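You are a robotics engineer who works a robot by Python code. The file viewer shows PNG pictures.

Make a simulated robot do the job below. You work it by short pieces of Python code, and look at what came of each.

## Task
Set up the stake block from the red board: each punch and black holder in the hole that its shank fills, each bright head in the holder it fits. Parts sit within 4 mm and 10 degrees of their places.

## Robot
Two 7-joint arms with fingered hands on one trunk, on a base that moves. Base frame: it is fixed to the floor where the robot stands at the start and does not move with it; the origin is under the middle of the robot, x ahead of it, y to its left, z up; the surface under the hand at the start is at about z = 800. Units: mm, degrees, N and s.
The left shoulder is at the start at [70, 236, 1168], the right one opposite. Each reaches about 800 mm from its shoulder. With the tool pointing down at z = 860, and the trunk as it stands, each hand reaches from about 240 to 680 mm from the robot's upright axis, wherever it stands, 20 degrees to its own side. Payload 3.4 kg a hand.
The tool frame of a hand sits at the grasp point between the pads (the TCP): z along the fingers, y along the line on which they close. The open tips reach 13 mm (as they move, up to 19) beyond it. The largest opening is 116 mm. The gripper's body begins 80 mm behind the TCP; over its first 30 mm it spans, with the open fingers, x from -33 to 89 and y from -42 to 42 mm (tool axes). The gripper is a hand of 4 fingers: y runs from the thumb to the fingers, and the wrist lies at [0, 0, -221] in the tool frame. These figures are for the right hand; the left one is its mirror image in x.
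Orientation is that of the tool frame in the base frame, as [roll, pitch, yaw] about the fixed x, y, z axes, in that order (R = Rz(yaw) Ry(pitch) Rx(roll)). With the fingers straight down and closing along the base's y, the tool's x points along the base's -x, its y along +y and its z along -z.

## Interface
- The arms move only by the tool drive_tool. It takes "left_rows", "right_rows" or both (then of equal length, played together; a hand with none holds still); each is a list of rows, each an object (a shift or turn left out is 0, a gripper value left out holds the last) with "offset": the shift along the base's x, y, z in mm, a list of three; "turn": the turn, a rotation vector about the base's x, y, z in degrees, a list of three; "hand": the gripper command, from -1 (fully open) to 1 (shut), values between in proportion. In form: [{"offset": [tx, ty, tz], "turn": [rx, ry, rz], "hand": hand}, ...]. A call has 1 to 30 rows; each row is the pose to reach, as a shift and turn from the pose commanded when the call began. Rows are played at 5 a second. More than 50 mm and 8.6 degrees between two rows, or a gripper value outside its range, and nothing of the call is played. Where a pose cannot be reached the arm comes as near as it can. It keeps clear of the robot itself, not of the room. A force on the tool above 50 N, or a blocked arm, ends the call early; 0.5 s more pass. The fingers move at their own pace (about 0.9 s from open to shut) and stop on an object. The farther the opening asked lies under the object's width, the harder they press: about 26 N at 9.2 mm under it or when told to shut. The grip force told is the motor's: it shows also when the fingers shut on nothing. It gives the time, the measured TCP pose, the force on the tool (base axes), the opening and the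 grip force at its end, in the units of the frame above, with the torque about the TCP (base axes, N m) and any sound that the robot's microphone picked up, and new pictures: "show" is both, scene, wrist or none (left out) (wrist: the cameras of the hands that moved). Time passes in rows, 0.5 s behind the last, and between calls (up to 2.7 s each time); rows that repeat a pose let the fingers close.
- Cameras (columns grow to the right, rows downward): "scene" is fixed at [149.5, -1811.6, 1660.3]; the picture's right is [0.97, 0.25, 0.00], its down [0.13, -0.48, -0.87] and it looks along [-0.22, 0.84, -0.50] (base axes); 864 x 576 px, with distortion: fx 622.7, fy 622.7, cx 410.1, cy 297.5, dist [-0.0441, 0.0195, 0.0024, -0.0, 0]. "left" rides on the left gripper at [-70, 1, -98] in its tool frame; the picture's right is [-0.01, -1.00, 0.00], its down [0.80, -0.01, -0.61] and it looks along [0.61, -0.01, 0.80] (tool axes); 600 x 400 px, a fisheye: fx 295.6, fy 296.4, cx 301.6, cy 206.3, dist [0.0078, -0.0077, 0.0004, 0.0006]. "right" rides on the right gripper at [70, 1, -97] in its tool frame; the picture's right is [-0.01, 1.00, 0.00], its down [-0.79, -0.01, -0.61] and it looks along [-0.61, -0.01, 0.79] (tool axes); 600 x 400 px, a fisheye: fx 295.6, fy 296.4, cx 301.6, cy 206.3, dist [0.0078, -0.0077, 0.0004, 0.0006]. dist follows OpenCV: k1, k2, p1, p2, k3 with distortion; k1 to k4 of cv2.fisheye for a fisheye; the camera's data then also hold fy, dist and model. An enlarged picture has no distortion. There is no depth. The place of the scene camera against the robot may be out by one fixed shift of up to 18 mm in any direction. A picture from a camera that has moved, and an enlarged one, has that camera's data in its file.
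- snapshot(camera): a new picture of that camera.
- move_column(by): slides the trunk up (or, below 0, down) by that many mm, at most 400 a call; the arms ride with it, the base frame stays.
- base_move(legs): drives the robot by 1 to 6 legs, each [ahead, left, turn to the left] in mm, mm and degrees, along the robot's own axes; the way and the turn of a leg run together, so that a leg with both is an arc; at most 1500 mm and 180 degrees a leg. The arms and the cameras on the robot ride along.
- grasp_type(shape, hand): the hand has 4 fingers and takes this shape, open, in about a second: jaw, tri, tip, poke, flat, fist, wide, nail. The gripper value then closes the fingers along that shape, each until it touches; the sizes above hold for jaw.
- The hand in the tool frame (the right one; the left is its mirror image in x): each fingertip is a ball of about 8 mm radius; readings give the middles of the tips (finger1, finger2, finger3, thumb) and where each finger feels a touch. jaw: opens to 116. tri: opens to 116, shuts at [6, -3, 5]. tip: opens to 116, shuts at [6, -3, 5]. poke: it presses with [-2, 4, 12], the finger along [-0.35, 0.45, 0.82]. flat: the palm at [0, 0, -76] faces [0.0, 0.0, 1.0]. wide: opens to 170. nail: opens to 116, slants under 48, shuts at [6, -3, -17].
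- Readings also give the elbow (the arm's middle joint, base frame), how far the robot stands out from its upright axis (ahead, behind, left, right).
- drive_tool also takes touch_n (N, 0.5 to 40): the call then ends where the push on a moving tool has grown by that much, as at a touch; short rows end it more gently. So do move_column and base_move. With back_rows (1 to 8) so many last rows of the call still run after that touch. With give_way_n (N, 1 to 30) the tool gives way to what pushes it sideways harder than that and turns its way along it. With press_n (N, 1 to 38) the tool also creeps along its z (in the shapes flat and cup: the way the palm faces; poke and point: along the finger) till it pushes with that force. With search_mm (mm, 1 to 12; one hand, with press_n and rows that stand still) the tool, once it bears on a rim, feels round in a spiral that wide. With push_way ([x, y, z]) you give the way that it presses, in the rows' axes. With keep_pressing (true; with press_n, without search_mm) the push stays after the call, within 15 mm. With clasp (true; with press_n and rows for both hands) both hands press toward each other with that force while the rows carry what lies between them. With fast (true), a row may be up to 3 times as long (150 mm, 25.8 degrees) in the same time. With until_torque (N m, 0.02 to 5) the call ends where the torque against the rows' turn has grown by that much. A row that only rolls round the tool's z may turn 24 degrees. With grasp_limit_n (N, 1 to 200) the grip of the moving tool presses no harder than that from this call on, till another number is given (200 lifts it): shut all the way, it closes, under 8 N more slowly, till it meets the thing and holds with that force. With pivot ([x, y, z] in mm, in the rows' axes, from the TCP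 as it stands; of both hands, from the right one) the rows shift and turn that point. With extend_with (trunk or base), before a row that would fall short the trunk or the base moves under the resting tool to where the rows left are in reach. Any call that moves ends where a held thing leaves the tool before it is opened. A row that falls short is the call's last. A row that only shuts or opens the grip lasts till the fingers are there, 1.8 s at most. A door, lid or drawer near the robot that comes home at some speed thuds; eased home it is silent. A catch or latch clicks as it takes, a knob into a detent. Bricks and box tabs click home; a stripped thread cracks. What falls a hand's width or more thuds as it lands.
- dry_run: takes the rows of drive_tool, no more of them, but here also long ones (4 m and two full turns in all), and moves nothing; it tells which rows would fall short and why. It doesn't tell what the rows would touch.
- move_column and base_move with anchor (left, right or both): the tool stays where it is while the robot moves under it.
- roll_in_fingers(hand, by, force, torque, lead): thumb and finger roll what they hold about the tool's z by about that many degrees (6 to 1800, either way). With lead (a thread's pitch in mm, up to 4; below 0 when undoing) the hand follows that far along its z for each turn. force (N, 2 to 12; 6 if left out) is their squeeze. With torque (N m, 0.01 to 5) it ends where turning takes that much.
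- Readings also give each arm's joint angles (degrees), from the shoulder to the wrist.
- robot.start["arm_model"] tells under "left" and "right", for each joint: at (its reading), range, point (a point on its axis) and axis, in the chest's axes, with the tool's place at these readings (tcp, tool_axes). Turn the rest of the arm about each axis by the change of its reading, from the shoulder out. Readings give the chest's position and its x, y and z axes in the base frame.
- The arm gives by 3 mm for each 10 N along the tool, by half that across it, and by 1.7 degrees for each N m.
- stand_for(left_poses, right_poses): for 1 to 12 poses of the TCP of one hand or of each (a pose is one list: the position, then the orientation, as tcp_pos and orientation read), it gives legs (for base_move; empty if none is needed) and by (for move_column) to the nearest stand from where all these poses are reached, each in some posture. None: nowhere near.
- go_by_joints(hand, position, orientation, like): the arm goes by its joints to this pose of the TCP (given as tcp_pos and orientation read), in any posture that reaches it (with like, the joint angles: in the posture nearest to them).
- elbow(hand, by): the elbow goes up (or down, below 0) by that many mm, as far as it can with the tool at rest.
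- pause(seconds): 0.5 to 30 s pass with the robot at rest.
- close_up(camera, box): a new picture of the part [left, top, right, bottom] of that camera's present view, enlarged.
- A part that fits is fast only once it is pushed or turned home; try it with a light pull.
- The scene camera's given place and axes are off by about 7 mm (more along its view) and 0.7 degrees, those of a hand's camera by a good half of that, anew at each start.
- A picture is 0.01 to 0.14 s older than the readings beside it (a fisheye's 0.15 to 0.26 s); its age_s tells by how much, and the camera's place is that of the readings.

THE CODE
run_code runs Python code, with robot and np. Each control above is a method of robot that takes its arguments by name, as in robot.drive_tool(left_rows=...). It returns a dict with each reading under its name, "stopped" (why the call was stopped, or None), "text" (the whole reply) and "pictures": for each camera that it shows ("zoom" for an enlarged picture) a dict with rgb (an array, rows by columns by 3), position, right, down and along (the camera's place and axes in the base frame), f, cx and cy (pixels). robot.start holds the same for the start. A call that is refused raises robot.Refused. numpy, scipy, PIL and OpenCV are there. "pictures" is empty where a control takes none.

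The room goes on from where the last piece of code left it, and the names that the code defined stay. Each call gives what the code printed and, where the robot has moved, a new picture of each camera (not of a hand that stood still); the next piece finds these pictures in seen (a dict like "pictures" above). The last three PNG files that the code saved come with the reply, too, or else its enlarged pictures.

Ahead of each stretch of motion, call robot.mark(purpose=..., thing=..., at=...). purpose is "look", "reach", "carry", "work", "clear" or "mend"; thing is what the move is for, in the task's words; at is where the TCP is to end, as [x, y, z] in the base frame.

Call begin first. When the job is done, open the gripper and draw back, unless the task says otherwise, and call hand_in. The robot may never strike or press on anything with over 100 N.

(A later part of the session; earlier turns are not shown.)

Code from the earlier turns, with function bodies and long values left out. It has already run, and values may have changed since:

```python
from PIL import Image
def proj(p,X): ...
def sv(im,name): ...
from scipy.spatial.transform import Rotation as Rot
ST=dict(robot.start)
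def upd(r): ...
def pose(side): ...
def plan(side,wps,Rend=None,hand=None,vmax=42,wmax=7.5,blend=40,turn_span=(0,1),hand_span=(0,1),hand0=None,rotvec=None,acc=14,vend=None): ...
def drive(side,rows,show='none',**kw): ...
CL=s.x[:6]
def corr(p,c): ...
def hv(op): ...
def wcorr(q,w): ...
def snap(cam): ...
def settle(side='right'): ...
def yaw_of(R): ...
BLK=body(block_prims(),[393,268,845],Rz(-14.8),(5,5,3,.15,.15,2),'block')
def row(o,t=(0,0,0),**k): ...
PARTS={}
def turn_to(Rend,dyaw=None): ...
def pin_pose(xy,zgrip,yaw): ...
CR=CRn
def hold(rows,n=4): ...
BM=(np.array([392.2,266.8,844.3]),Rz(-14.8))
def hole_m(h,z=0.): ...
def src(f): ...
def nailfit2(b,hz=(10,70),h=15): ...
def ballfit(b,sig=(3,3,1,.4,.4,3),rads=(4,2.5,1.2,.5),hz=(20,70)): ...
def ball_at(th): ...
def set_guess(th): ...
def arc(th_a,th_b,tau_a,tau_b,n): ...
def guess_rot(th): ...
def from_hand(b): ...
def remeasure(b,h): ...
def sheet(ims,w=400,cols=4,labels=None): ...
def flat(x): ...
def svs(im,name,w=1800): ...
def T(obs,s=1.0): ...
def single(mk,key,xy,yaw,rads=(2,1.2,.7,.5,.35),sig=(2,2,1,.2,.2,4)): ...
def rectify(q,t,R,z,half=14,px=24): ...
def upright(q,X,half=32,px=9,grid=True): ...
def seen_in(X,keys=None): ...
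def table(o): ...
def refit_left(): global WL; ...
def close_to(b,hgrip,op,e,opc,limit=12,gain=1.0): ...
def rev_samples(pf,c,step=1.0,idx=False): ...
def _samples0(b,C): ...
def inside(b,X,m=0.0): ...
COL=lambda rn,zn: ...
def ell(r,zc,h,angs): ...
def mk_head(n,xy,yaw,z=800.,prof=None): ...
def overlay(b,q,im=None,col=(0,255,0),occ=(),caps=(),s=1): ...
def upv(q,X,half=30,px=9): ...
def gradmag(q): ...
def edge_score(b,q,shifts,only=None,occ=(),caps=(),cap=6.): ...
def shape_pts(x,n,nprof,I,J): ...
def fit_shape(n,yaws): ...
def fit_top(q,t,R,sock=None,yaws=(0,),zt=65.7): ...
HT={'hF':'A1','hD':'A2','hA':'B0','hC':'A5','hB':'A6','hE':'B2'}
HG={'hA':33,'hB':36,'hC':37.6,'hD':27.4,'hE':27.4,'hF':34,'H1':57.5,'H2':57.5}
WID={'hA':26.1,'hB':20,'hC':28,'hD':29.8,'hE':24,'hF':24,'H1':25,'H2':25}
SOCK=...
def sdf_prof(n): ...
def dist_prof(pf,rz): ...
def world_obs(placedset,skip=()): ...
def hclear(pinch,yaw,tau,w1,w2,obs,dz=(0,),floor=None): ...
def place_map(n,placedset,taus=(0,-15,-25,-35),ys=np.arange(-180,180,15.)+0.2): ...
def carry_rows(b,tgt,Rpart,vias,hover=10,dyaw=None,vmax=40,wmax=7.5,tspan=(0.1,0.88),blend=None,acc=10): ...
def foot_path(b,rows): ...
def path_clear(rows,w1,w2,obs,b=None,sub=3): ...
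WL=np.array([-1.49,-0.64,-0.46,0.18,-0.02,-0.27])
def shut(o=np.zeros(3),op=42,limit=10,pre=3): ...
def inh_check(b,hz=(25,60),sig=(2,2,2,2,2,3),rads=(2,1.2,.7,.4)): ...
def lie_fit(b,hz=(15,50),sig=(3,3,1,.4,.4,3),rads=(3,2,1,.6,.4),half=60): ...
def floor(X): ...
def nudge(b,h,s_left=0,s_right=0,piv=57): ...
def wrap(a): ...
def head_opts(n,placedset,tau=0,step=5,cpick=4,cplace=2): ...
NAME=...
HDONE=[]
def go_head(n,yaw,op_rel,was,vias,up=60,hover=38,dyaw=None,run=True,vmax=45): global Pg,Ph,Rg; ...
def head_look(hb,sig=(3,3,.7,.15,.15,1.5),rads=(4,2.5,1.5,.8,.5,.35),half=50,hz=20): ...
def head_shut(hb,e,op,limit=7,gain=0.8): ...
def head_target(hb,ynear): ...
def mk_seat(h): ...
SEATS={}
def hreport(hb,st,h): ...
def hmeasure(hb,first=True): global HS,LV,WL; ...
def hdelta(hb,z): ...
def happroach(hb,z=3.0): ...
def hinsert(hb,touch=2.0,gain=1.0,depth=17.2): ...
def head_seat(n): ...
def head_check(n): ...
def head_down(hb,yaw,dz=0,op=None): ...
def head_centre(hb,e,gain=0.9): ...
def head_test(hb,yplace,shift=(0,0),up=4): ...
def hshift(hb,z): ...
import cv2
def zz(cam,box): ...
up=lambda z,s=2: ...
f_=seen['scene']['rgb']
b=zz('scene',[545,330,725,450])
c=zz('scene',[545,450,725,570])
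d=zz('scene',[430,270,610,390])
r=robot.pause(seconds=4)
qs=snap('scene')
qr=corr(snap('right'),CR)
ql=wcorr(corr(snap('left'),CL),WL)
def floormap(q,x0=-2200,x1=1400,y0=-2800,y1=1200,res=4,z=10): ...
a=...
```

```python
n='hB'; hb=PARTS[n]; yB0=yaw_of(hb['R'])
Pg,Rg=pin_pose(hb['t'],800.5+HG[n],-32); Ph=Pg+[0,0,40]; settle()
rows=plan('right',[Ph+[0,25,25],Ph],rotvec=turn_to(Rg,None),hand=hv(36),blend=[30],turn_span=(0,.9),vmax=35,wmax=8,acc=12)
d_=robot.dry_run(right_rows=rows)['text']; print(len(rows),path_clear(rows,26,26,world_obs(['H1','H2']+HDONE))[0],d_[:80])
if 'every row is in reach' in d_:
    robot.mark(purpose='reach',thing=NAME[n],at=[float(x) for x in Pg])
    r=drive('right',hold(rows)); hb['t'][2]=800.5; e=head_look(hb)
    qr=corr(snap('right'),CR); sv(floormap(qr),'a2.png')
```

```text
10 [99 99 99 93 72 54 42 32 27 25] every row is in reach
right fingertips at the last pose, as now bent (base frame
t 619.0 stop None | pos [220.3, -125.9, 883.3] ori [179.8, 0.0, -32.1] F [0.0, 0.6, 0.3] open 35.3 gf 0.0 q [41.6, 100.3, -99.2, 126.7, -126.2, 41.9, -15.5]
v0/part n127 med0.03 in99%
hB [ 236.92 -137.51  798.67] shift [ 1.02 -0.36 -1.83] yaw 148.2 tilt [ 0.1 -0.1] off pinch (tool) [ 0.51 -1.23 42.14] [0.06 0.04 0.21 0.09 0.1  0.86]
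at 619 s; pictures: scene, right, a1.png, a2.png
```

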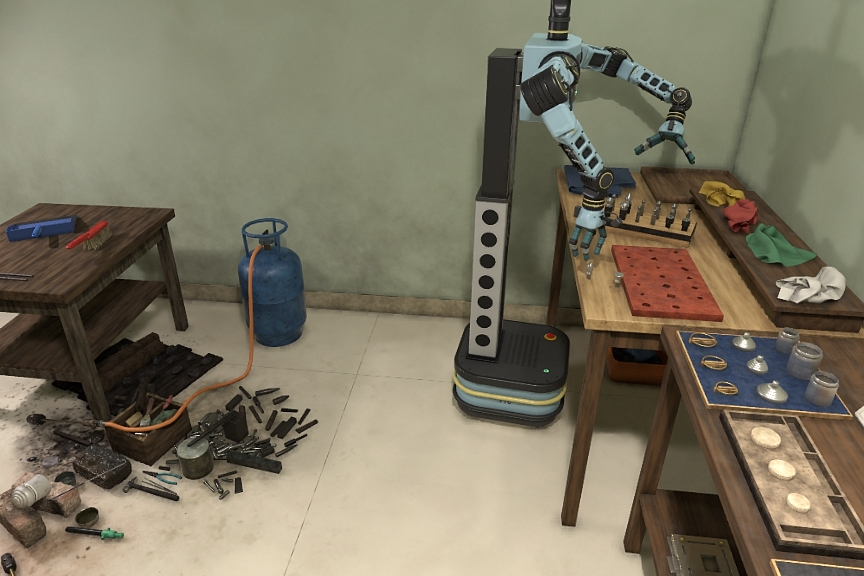

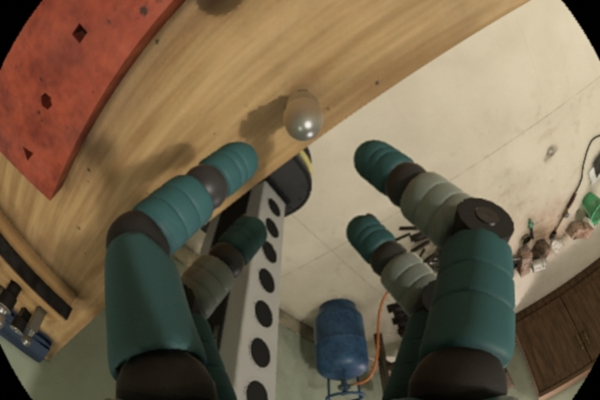

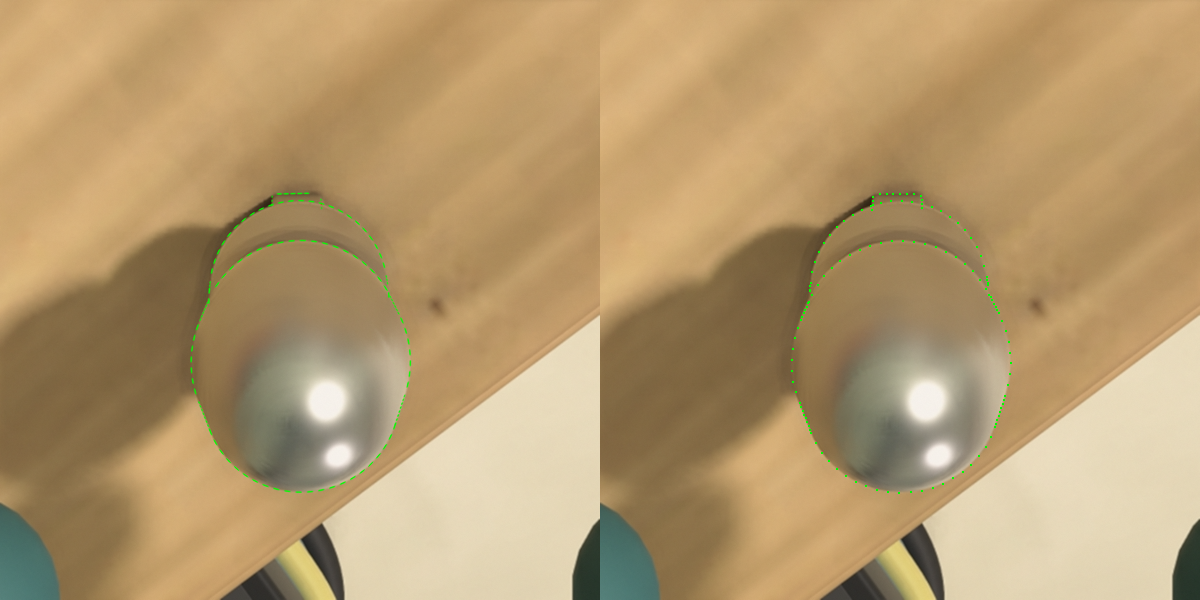

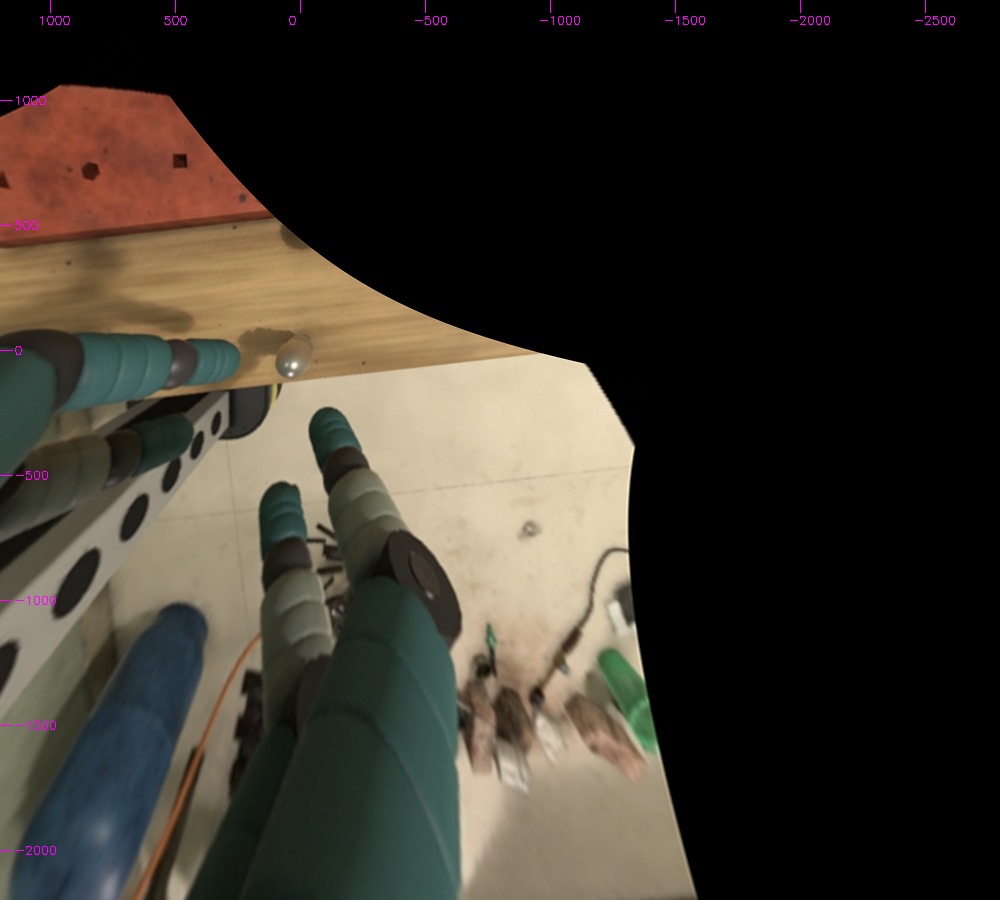

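```python
head_down(hb,-32)
e=head_look(hb,rads=(3,2,1,.6,.35),half=70); print(ST['right_fingertips'])
```

```text
lag [-0.2 -0.8 -0.3]
t 620.9 stop None | pos [220.7, -125.6, 840.4] ori [-179.9, -0.2, -32.2] F [0.1, 0.0, 0.3] open 35.3 gf 0.1 q [39.1, 92.5, -101.8, 119.0, -131.6, 37.4, -10.3]
v0/part n141 med0.03 in100%
hB [ 236.04 -136.72  800.76] shift [-0.88  0.79  2.1 ] yaw 147.8 tilt [ 0.1 -0. ] off pinch (tool) [ 0.21 -0.19 -0.83] [0.06 0.04 0.14 0.09 0.1  0.79]
[[19.1, 26.2, 4.8], [-18.5, 26.4, 4.7], [-18.9, -25.8, 4.5], [19.6, -25.7, 5.0]]
at 621 s; pictures: scene, right, a1.png
```

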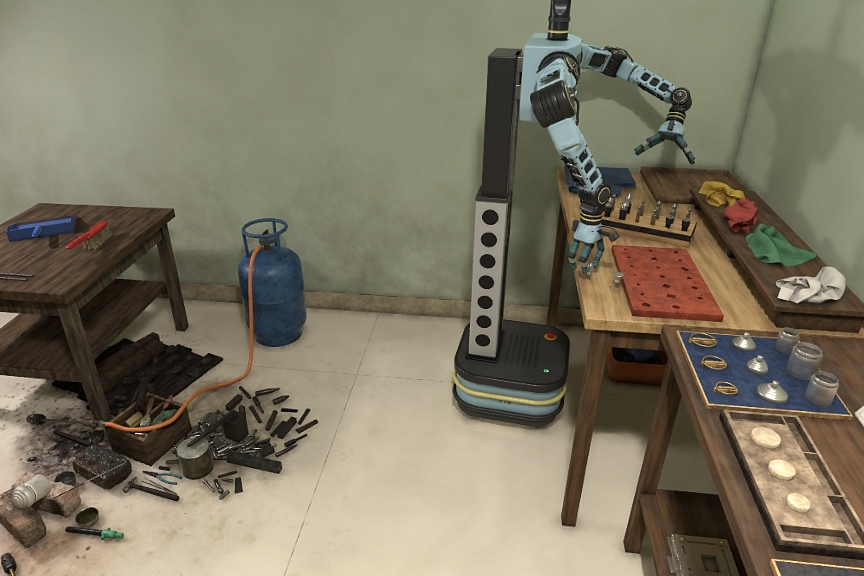

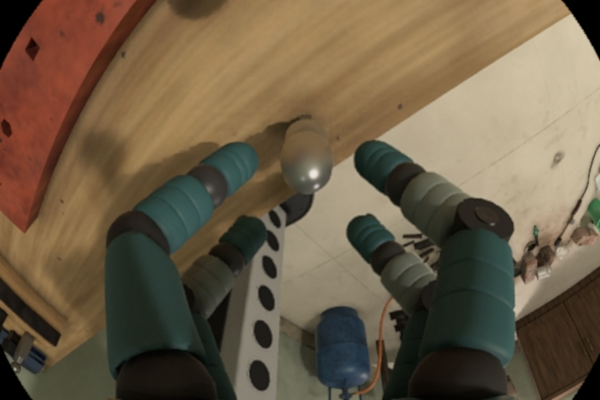

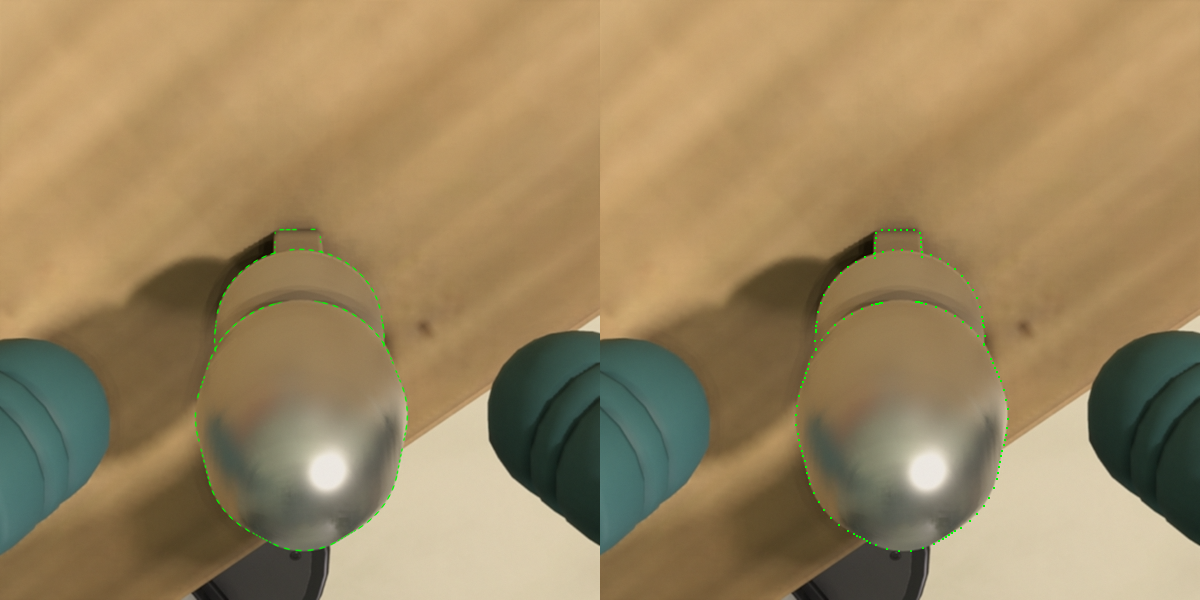

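```python
e=head_shut(hb,np.zeros(3),35,limit=7)
```

```text
t 622.7 stop None | pos [221.2, -126.3, 839.1] ori [-179.9, -0.2, -32.2] F [-0.8, 0.1, 0.1] open 11.5 gf 6.6 q [39.1, 92.5, -101.8, 118.9, -131.5, 37.3, -10.4]
tips [[18.5, 15.7, 5.2], [-19.0, 5.8, 3.8], [-18.6, -5.6, 3.9], [18.9, -16.6, 4.1]] touch [[18.2, 9.7, 3.5], None, None, [18.8, -10.9, 4.1]]
v0/part n119 med0.03 in100%
hB [ 237.52 -137.    799.88] shift [ 1.47 -0.27 -0.89] yaw 147.8 tilt [0.2 0. ] off pinch (tool) [-0.1  -0.81 -0.98] [0.08 0.05 0.19 0.11 0.14 0.55]
at 623 s; pictures: scene, right, a1.png
```

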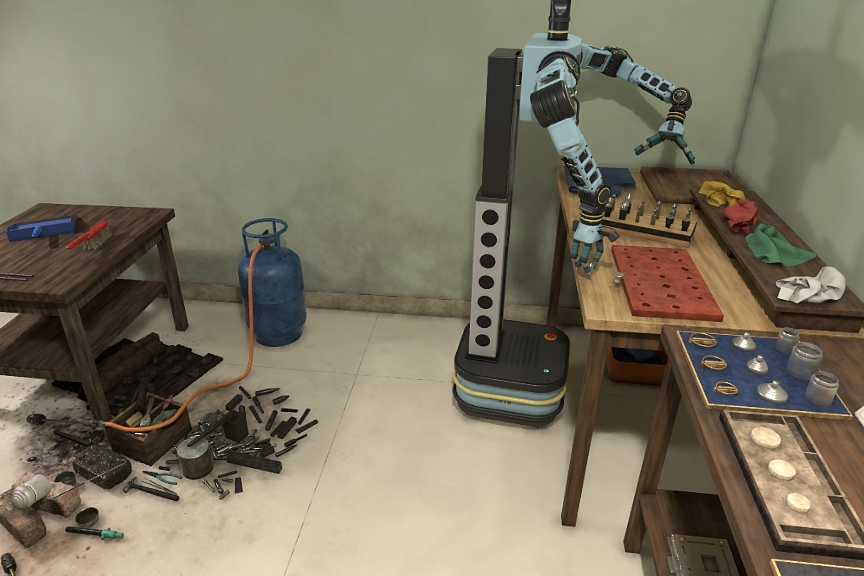

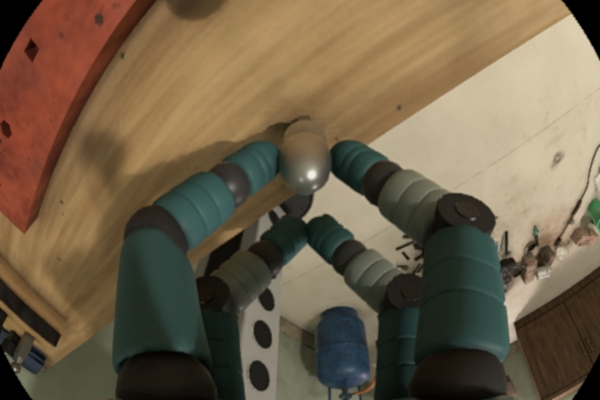

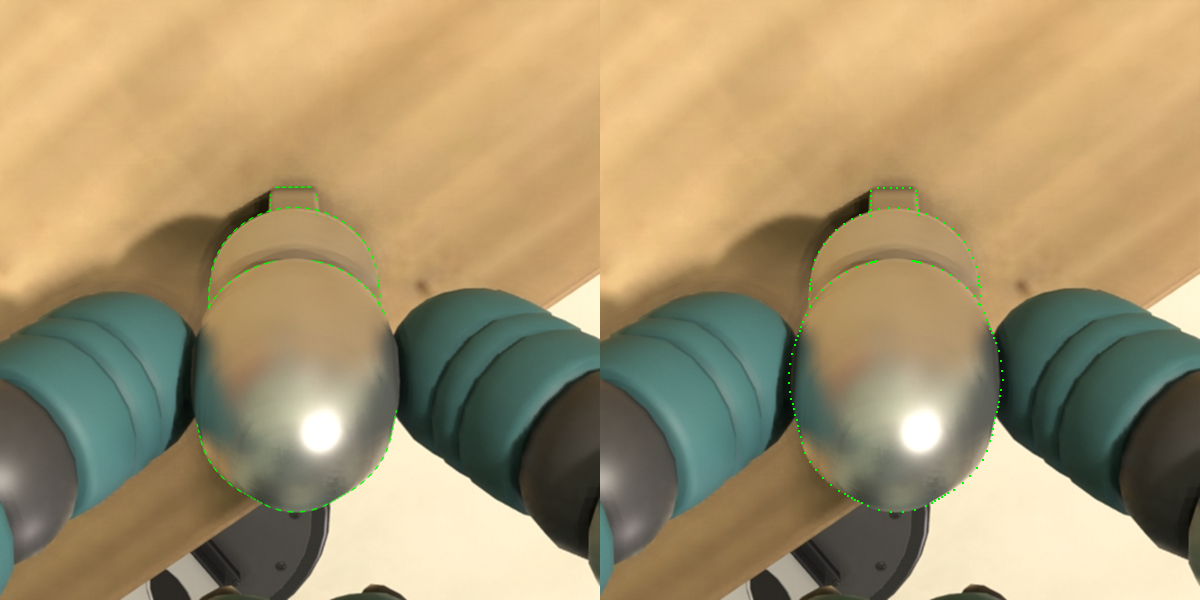

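```python
robot.mark(purpose='carry',thing=NAME['hB'],at=[float(x) for x in pin_pose(hole_m('A6'),866.7+HG['hB'],-15)[0]])
rows=[row([0,0,1]),row([0.5,0.3,2.8]),row([3,2,4]),row([9,7,4.5]),row([18,16,4.5]),row([28,27,4.5]),row([37,37,4.5]),row([43,44,4.5]),row([46,47,4.5])]
r=drive('right',hold(rows,3)); print(r['right_fingertips'],r.get('right_touch'))
if not r['stopped']:
    from_hand(hb); e=head_look(hb,sig=(2,2,1.5,1,1,.7),rads=(1.5,1,.6,.35),half=70); P,R=pose('right'); hb['inh']=(R.T@(hb['t']-P),R.T@hb['R'])
```

```text
t 625.2 stop None | pos [266.3, -78.1, 845.0] ori [-179.9, -0.2, -32.2] F [-0.3, 0.3, -0.5] open 11.5 gf 7.1 q [41.8, 84.1, -97.4, 119.5, -130.2, 47.3, -5.8]
[[18.5, 15.7, 5.2], [-19.0, 5.8, 3.8], [-18.6, -5.6, 3.9], [18.9, -16.6, 4.1]] [[18.4, 9.2, 4.5], None, None, [19.1, -10.7, 3.9]]
v0/part n117 med0.03 in99%
hB [282.   -87.77 804.78] shift [0.17 0.43 0.56] yaw 148.1 tilt [-0.  -0.9] off pinch (tool) [ 0.02 -0.65 -1.54] [0.08 0.06 0.2  0.11 0.14 0.54]
at 625 s; pictures: scene, right, a1.png
```

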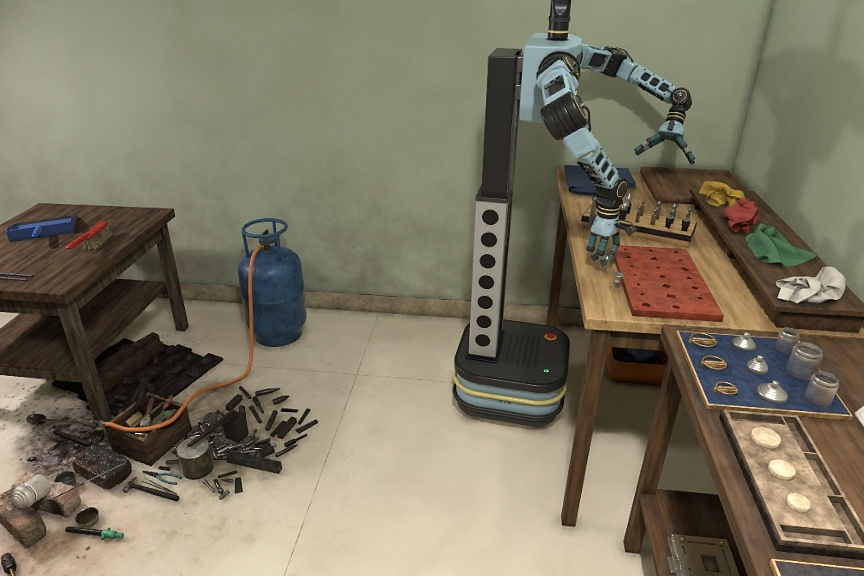

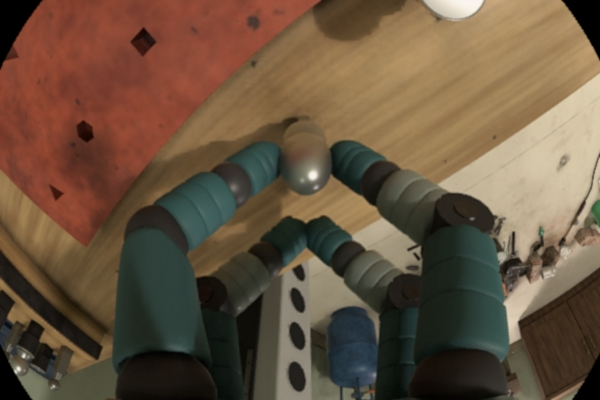

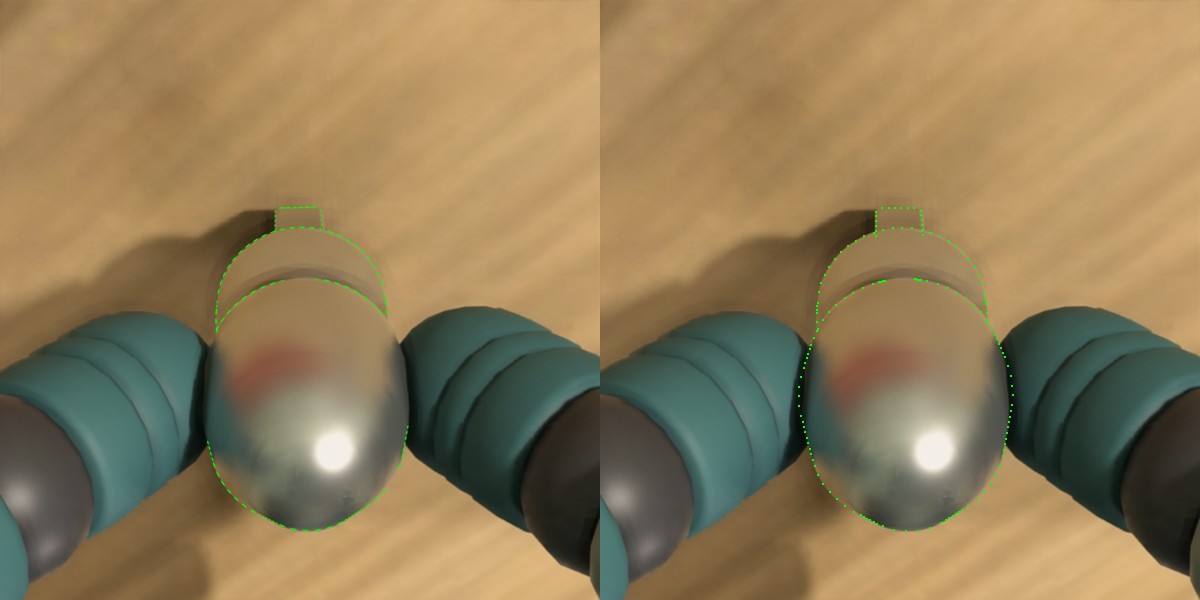

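```python
BLK['t'],BLK['R']=BM[0].copy(),BM[1].copy()
t_,Rpart,yh=head_target(hb,-15); print(yh)
F0=hb['t']
rows=carry_rows(hb,t_,Rpart,[[F0[0]+10,F0[1]+10,838],[470,85,840],[524,170,908],np.r_[t_[:2],906]],hover=9,vmax=24,wmax=6.5,acc=4,tspan=(.1,.85),blend=[18,45,22,8])
pc=path_clear(rows,17,6.5,world_obs(['H1','H2']+HDONE,skip=['hB']),hb)
d_=robot.dry_run(right_rows=rows[:30])['text']; print(len(rows),pc,d_[:300])
P,R=pose('right'); it=hb['inh'][0]
print(np.array([P+np.array(r_['offset'])+Rot.from_rotvec(r_['turn'],degrees=True).as_matrix()@R@it for r_ in rows]).round(0).T)
print([ (BM[1].T@(P+np.array(r_['offset'])+R@it-BM[0])).round(0)[1:] for r_ in rows[-12:]])
```

```text
-14.84663573487694
24 [[53 54 57 62 69 79 91 99 99 99 99 99 92 74 59 51 46 40 40 45 49 44 38 35]
 [63 64 66 69 77 89 99 99 99 99 99 99 99 99 95 76 57 41 28 24 24 19 12  9]] every row is in reach
right fingertips at the last pose, as now bent (base frame): [[526.0, 183.0, 926.0], [492.0, 203.0, 927.0], [495.0, 213.0, 927.0], [534.0, 213.0, 927.0]]
[[283. 285. 288. 295. 308. 325. 342. 359. 376. 393. 410. 427. 444. 460. 474. 487. 497. 507. 517. 524. 528. 529. 529. 529.]
 [-87. -85. -82. -75. -63. -48. -32. -17.  -1.  15.  30.  46.  62.  78.  95. 111. 128. 144. 160. 175. 189. 198. 198. 198.]
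 [808. 814. 824. 835. 838. 838. 839. 839. 839. 839. 839. 840. 840. 844. 851. 861. 874. 887. 899. 906. 907. 902. 895. 892.]]
[array([-188.,   -4.]), array([-169.,   -1.]), array([-149.,    6.]), array([-130.,   17.]), array([-112.,   30.]), array([-94.,  43.]), array([-77.,  55.]), array([-60.,  62.]), array([-45.,  62.]), array([-37.,  57.]), array([-36.,  50.]), array([-36.,  47.])]
at 625 s; pictures: scene
```

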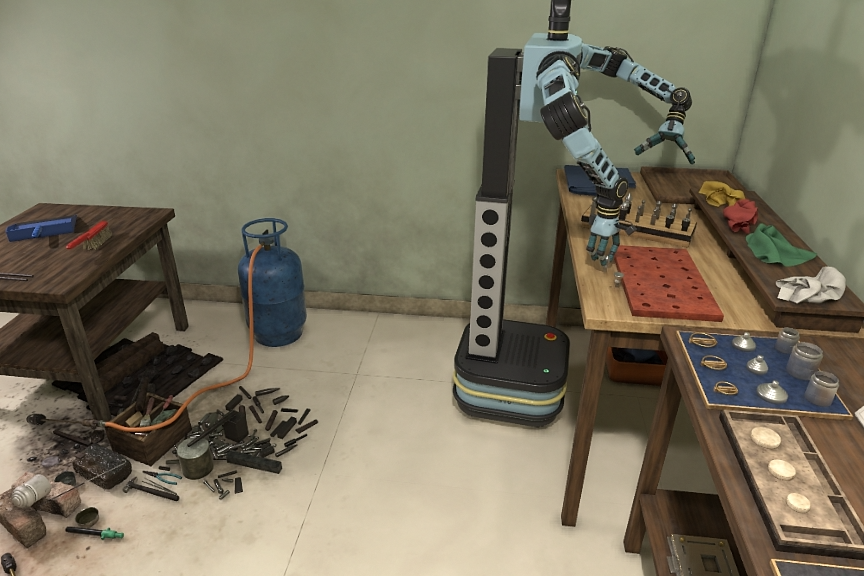

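```python
r=drive('right',hold(rows))
if not r['stopped']:
    print(r.get('right_touch')); hmeasure(hb)
```

```text
t 631.5 stop None | pos [512.8, 204.0, 930.5] ori [179.3, -0.7, -14.9] F [-0.4, -0.7, -0.6] open 11.1 gf 6.6 q [66.7, 20.2, -88.6, 76.2, -110.9, 78.8, -17.2]
[[18.2, 9.1, 4.4], None, None, [19.1, -10.9, 3.5]]
v0/seat n44 med0.05 in100% | v0/part n112 med0.03 in100% | v1/seat n82 med0.04 in100% | v1/part n96 med0.04 in99%
foot-socket (block axes) [0.69 0.88 9.35] dyaw -0.9 head tilt [-0.1  0.6] | holder top [ 0.12 -0.02 37.65] yaw -1.2 | sd [0.06 0.03 0.12 0.1  0.07 0.64] [0.13 0.12 0.14 0.14 0.14 1.  ]
in hand grip pt [19.12 -1.13  3.15] block [392.1 267.9 845.4]
at 632 s; pictures: scene, right, a1.png
```

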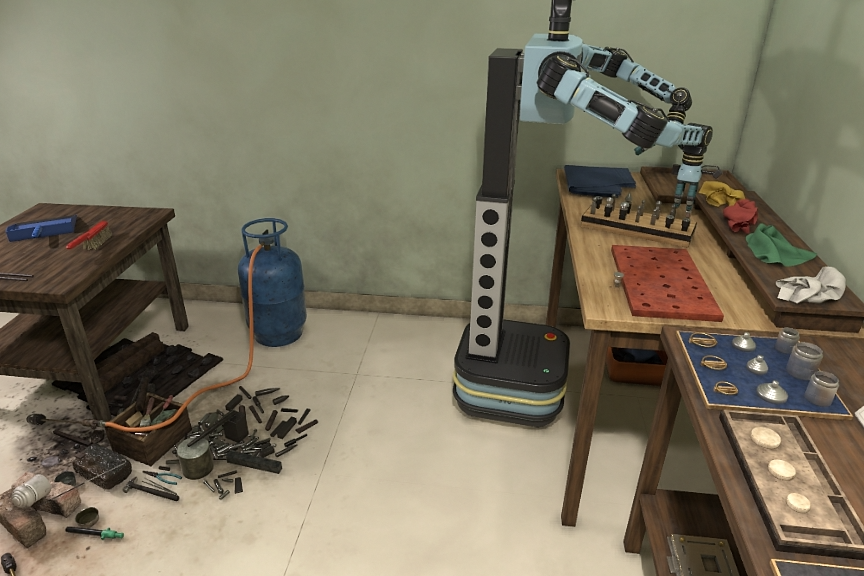

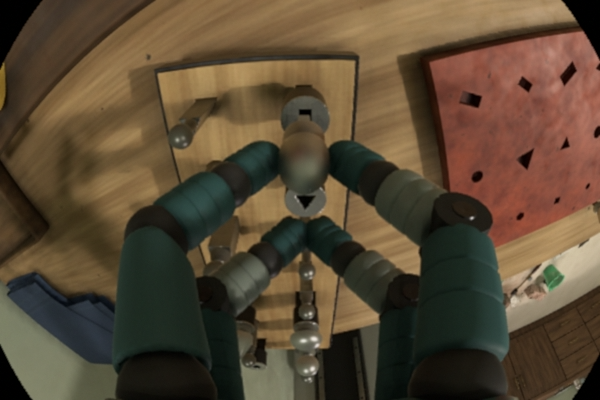

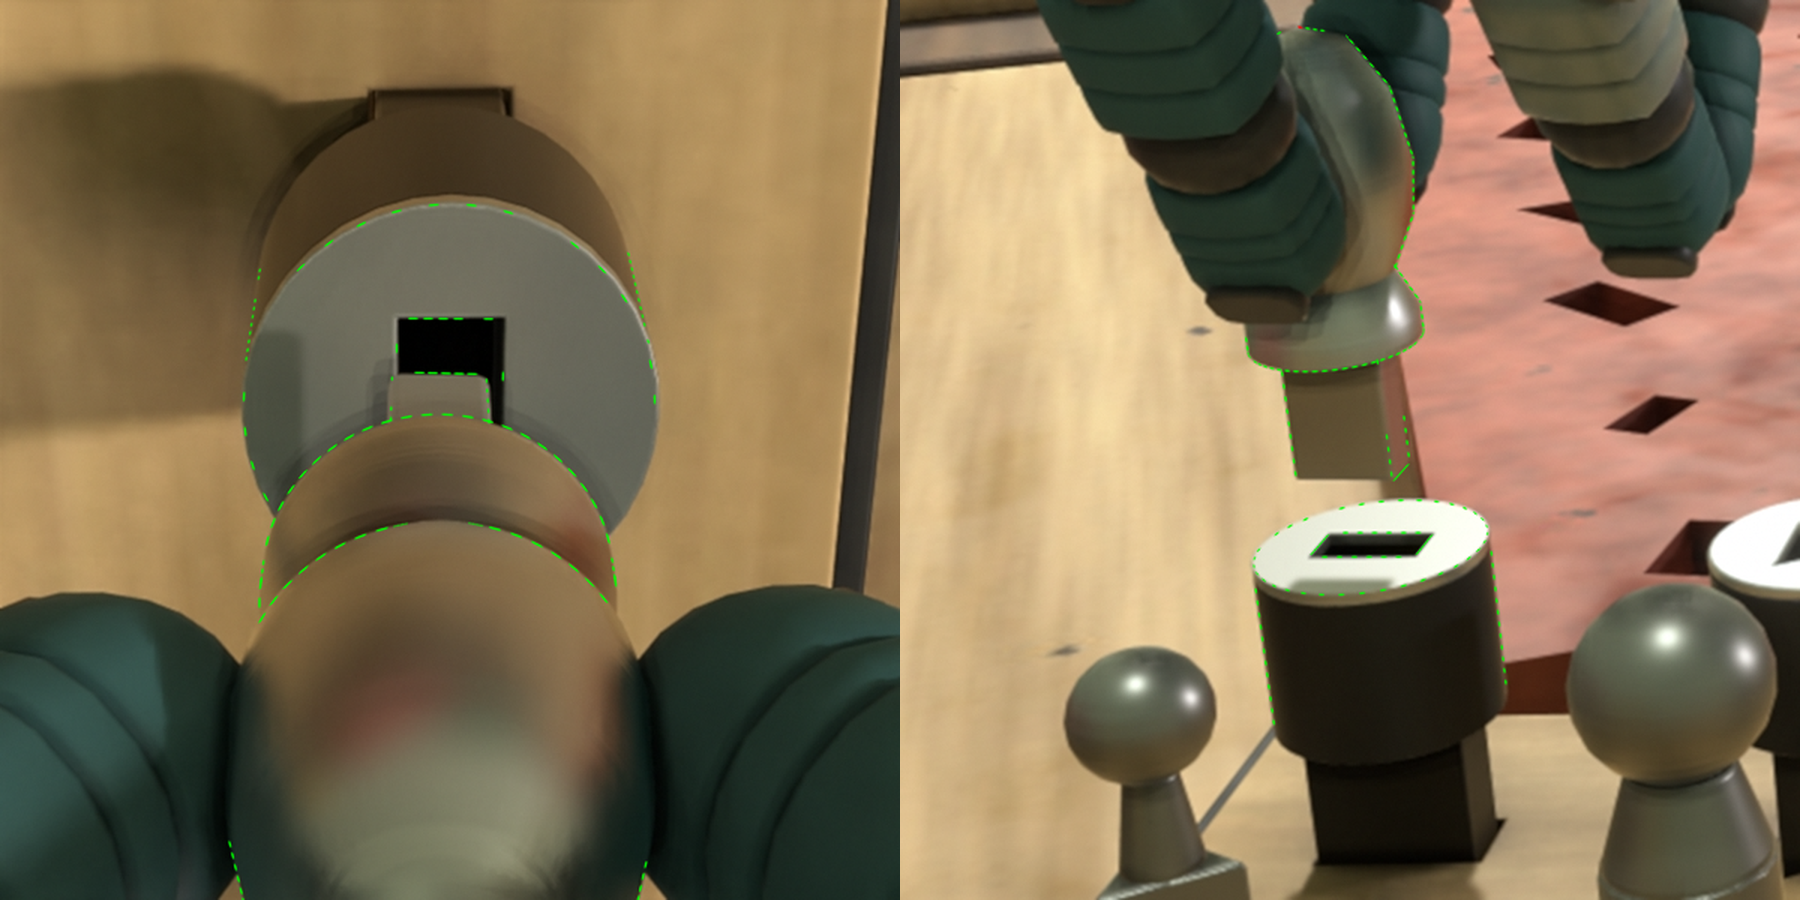

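```python
happroach(hb,3.2); hmeasure(hb,False)
```

```text
move [-0.89 -0.69 -6.15] [0. 0. 0.]
t 632.8 stop None | pos [510.7, 201.9, 925.7] ori [179.3, -0.7, -14.9] F [0.5, -0.2, -0.4] open 11.1 gf 7.4 q [66.2, 20.5, -88.9, 76.2, -111.2, 78.2, -17.2]
v0/seat n25 med0.05 in100% | v0/part n111 med0.01 in100% | v1/seat n74 med0.03 in100% | v1/part n34 med0.09 in100%
foot-socket (block axes) [-0.05 -1.97  3.67] dyaw -2.7 head tilt [0.2 0.7] | holder top [ 0.56  0.02 38.08] yaw -1.3 | sd [0.07 0.03 0.13 0.1  0.11 0.8 ] [0.14 0.14 0.14 0.17 0.15 1.08]
in hand grip pt [19.2  -1.15  3.08] block [390.8 268.3 844.7]
at 633 s; pictures: scene, right, a1.png
```

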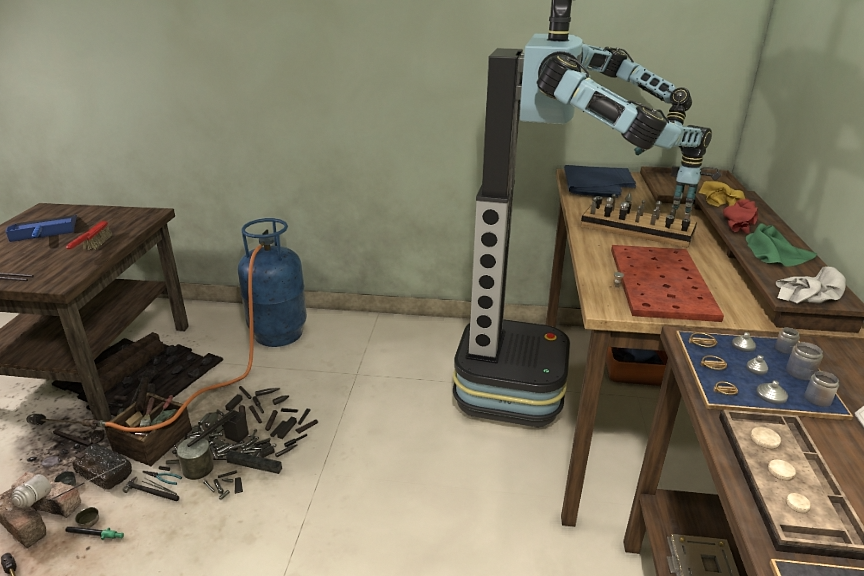

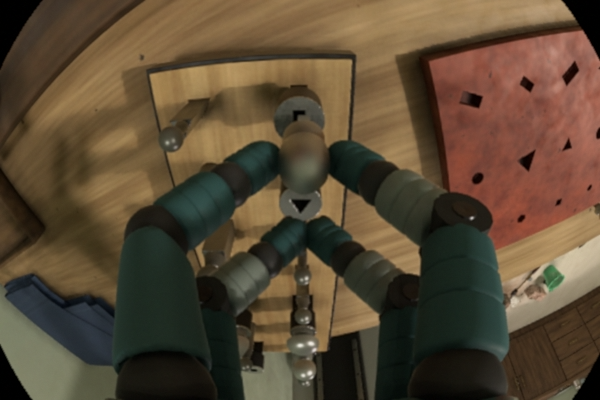

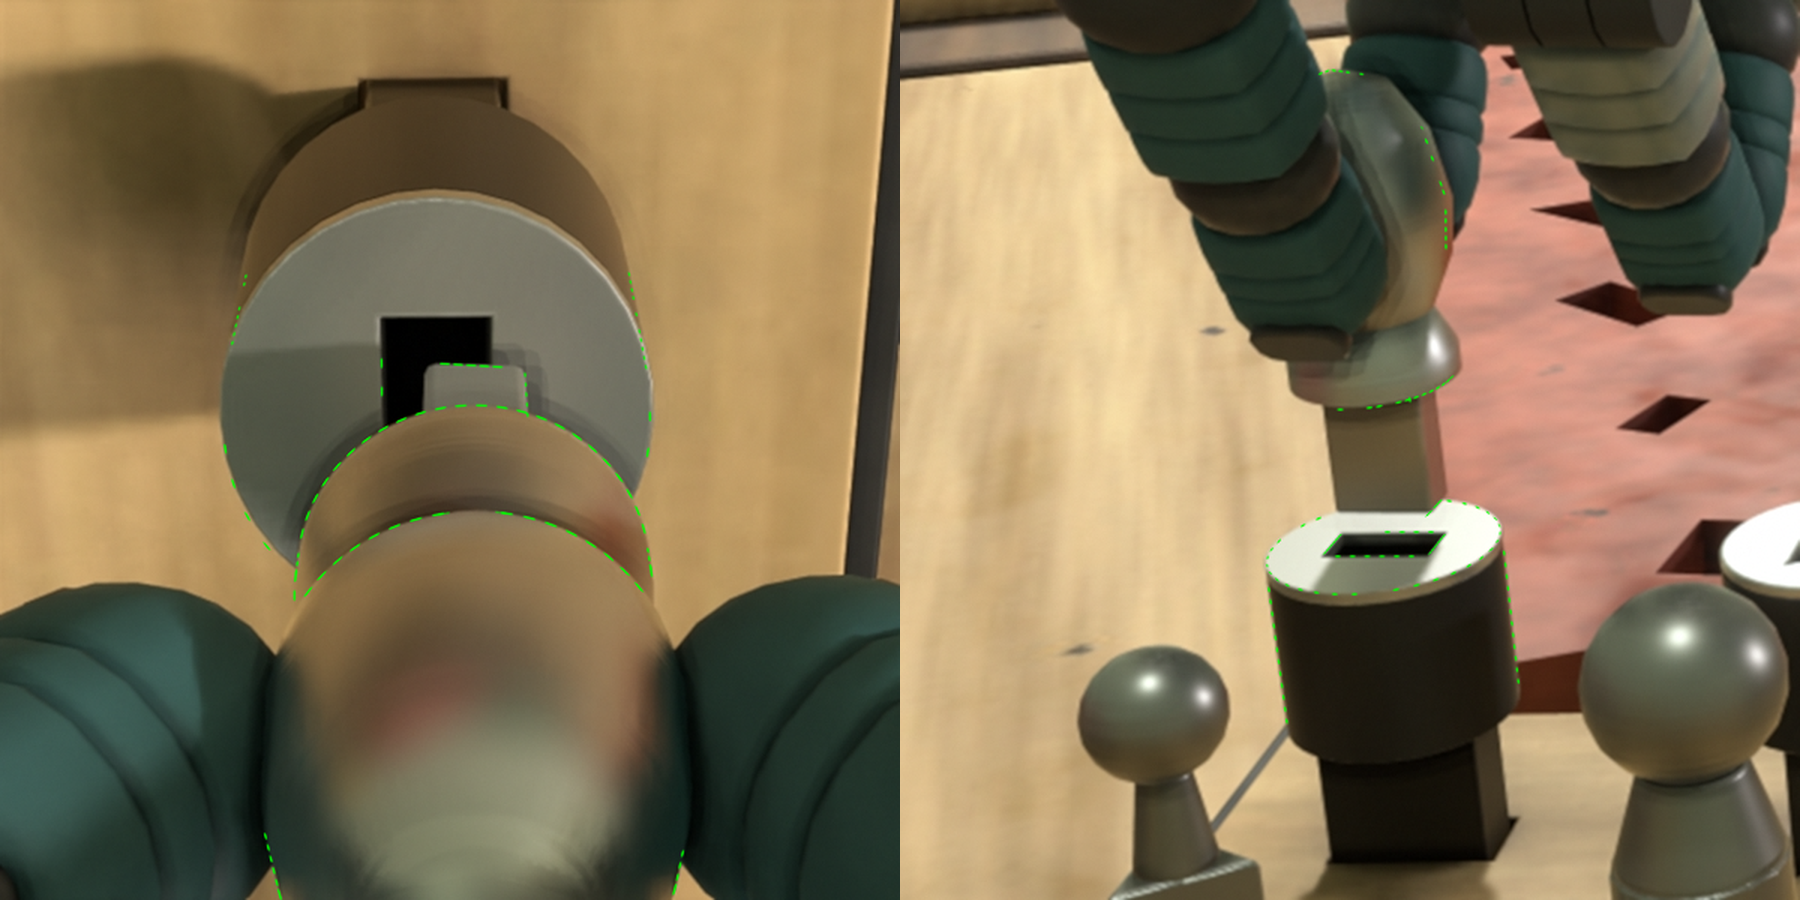

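```python
SEATS.pop('A6'); hb['inh']=(hb['inh'][0],hb['inh'][1]); hmeasure(hb,True); hmeasure(hb,False)
```

```text
v0/seat n41 med0.07 in100% | v0/part n100 med0.03 in100% | v1/seat n71 med0.03 in100% | v1/part n77 med0.06 in100%
foot-socket (block axes) [-0.6  -2.17  4.01] dyaw 0.0 head tilt [0.1 0.9] | holder top [ 0.87  0.04 37.94] yaw -1.2 | sd [0.08 0.03 0.14 0.1  0.11 0.58] [0.14 0.14 0.14 0.17 0.14 0.98]
in hand grip pt [19.23 -1.13  2.92] block [390.9 268.  844.7]
v0/seat n29 med0.05 in100% | v0/part n115 med0.02 in100% | v1/seat n71 med0.03 in100% | v1/part n26 med0.10 in100%
foot-socket (block axes) [-0.42 -2.09  3.95] dyaw 0.5 head tilt [0.1 0.8] | holder top [ 0.72  0.02 38.  ] yaw -1.3 | sd [0.08 0.03 0.14 0.1  0.12 0.83] [0.14 0.14 0.15 0.17 0.15 1.08]
in hand grip pt [19.23 -1.12  2.92] block [390.9 268.  844.8]
at 633 s; pictures: a1.png
```

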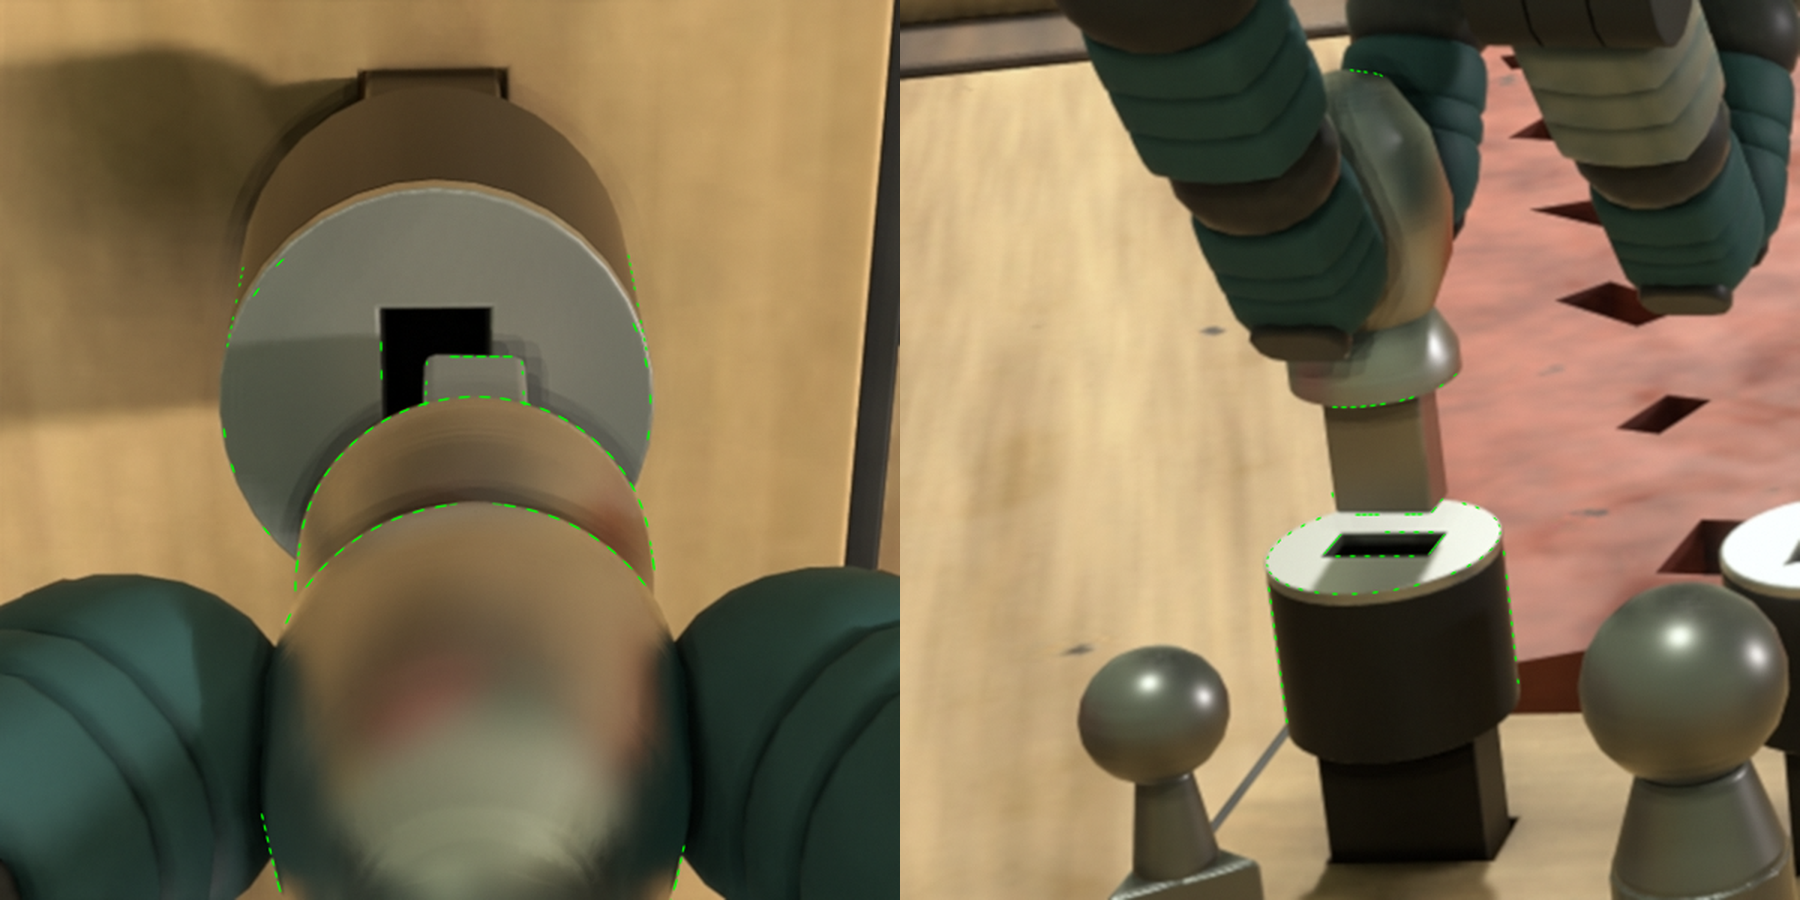

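```python
hshift(hb,2.4); SEATS.pop('A6'); hmeasure(hb,True)
```

```text
move [ 0.93  1.91 -1.55]
t 633.9 stop None | pos [512.5, 204.5, 924.1] ori [179.3, -0.7, -14.9] F [0.3, -0.6, -1.2] open 11.1 gf 7.0 q [66.1, 20.0, -88.9, 75.5, -111.3, 78.0, -17.4]
v0/seat n14 med0.07 in100% | v0/part n114 med0.02 in100% | v1/seat n66 med0.03 in100% | v1/part n39 med0.09 in100%
foot-socket (block axes) [1.71 0.11 2.14] dyaw -0.4 head tilt [-0.1  0.7] | holder top [ 0.41 -0.23 37.91] yaw -0.6 | sd [0.07 0.03 0.14 0.11 0.1  0.79] [0.14 0.16 0.15 0.2  0.15 1.47]
in hand grip pt [19.22 -1.13  2.97] block [391.3 268.7 843.9]
at 634 s; pictures: scene, a1.png
```

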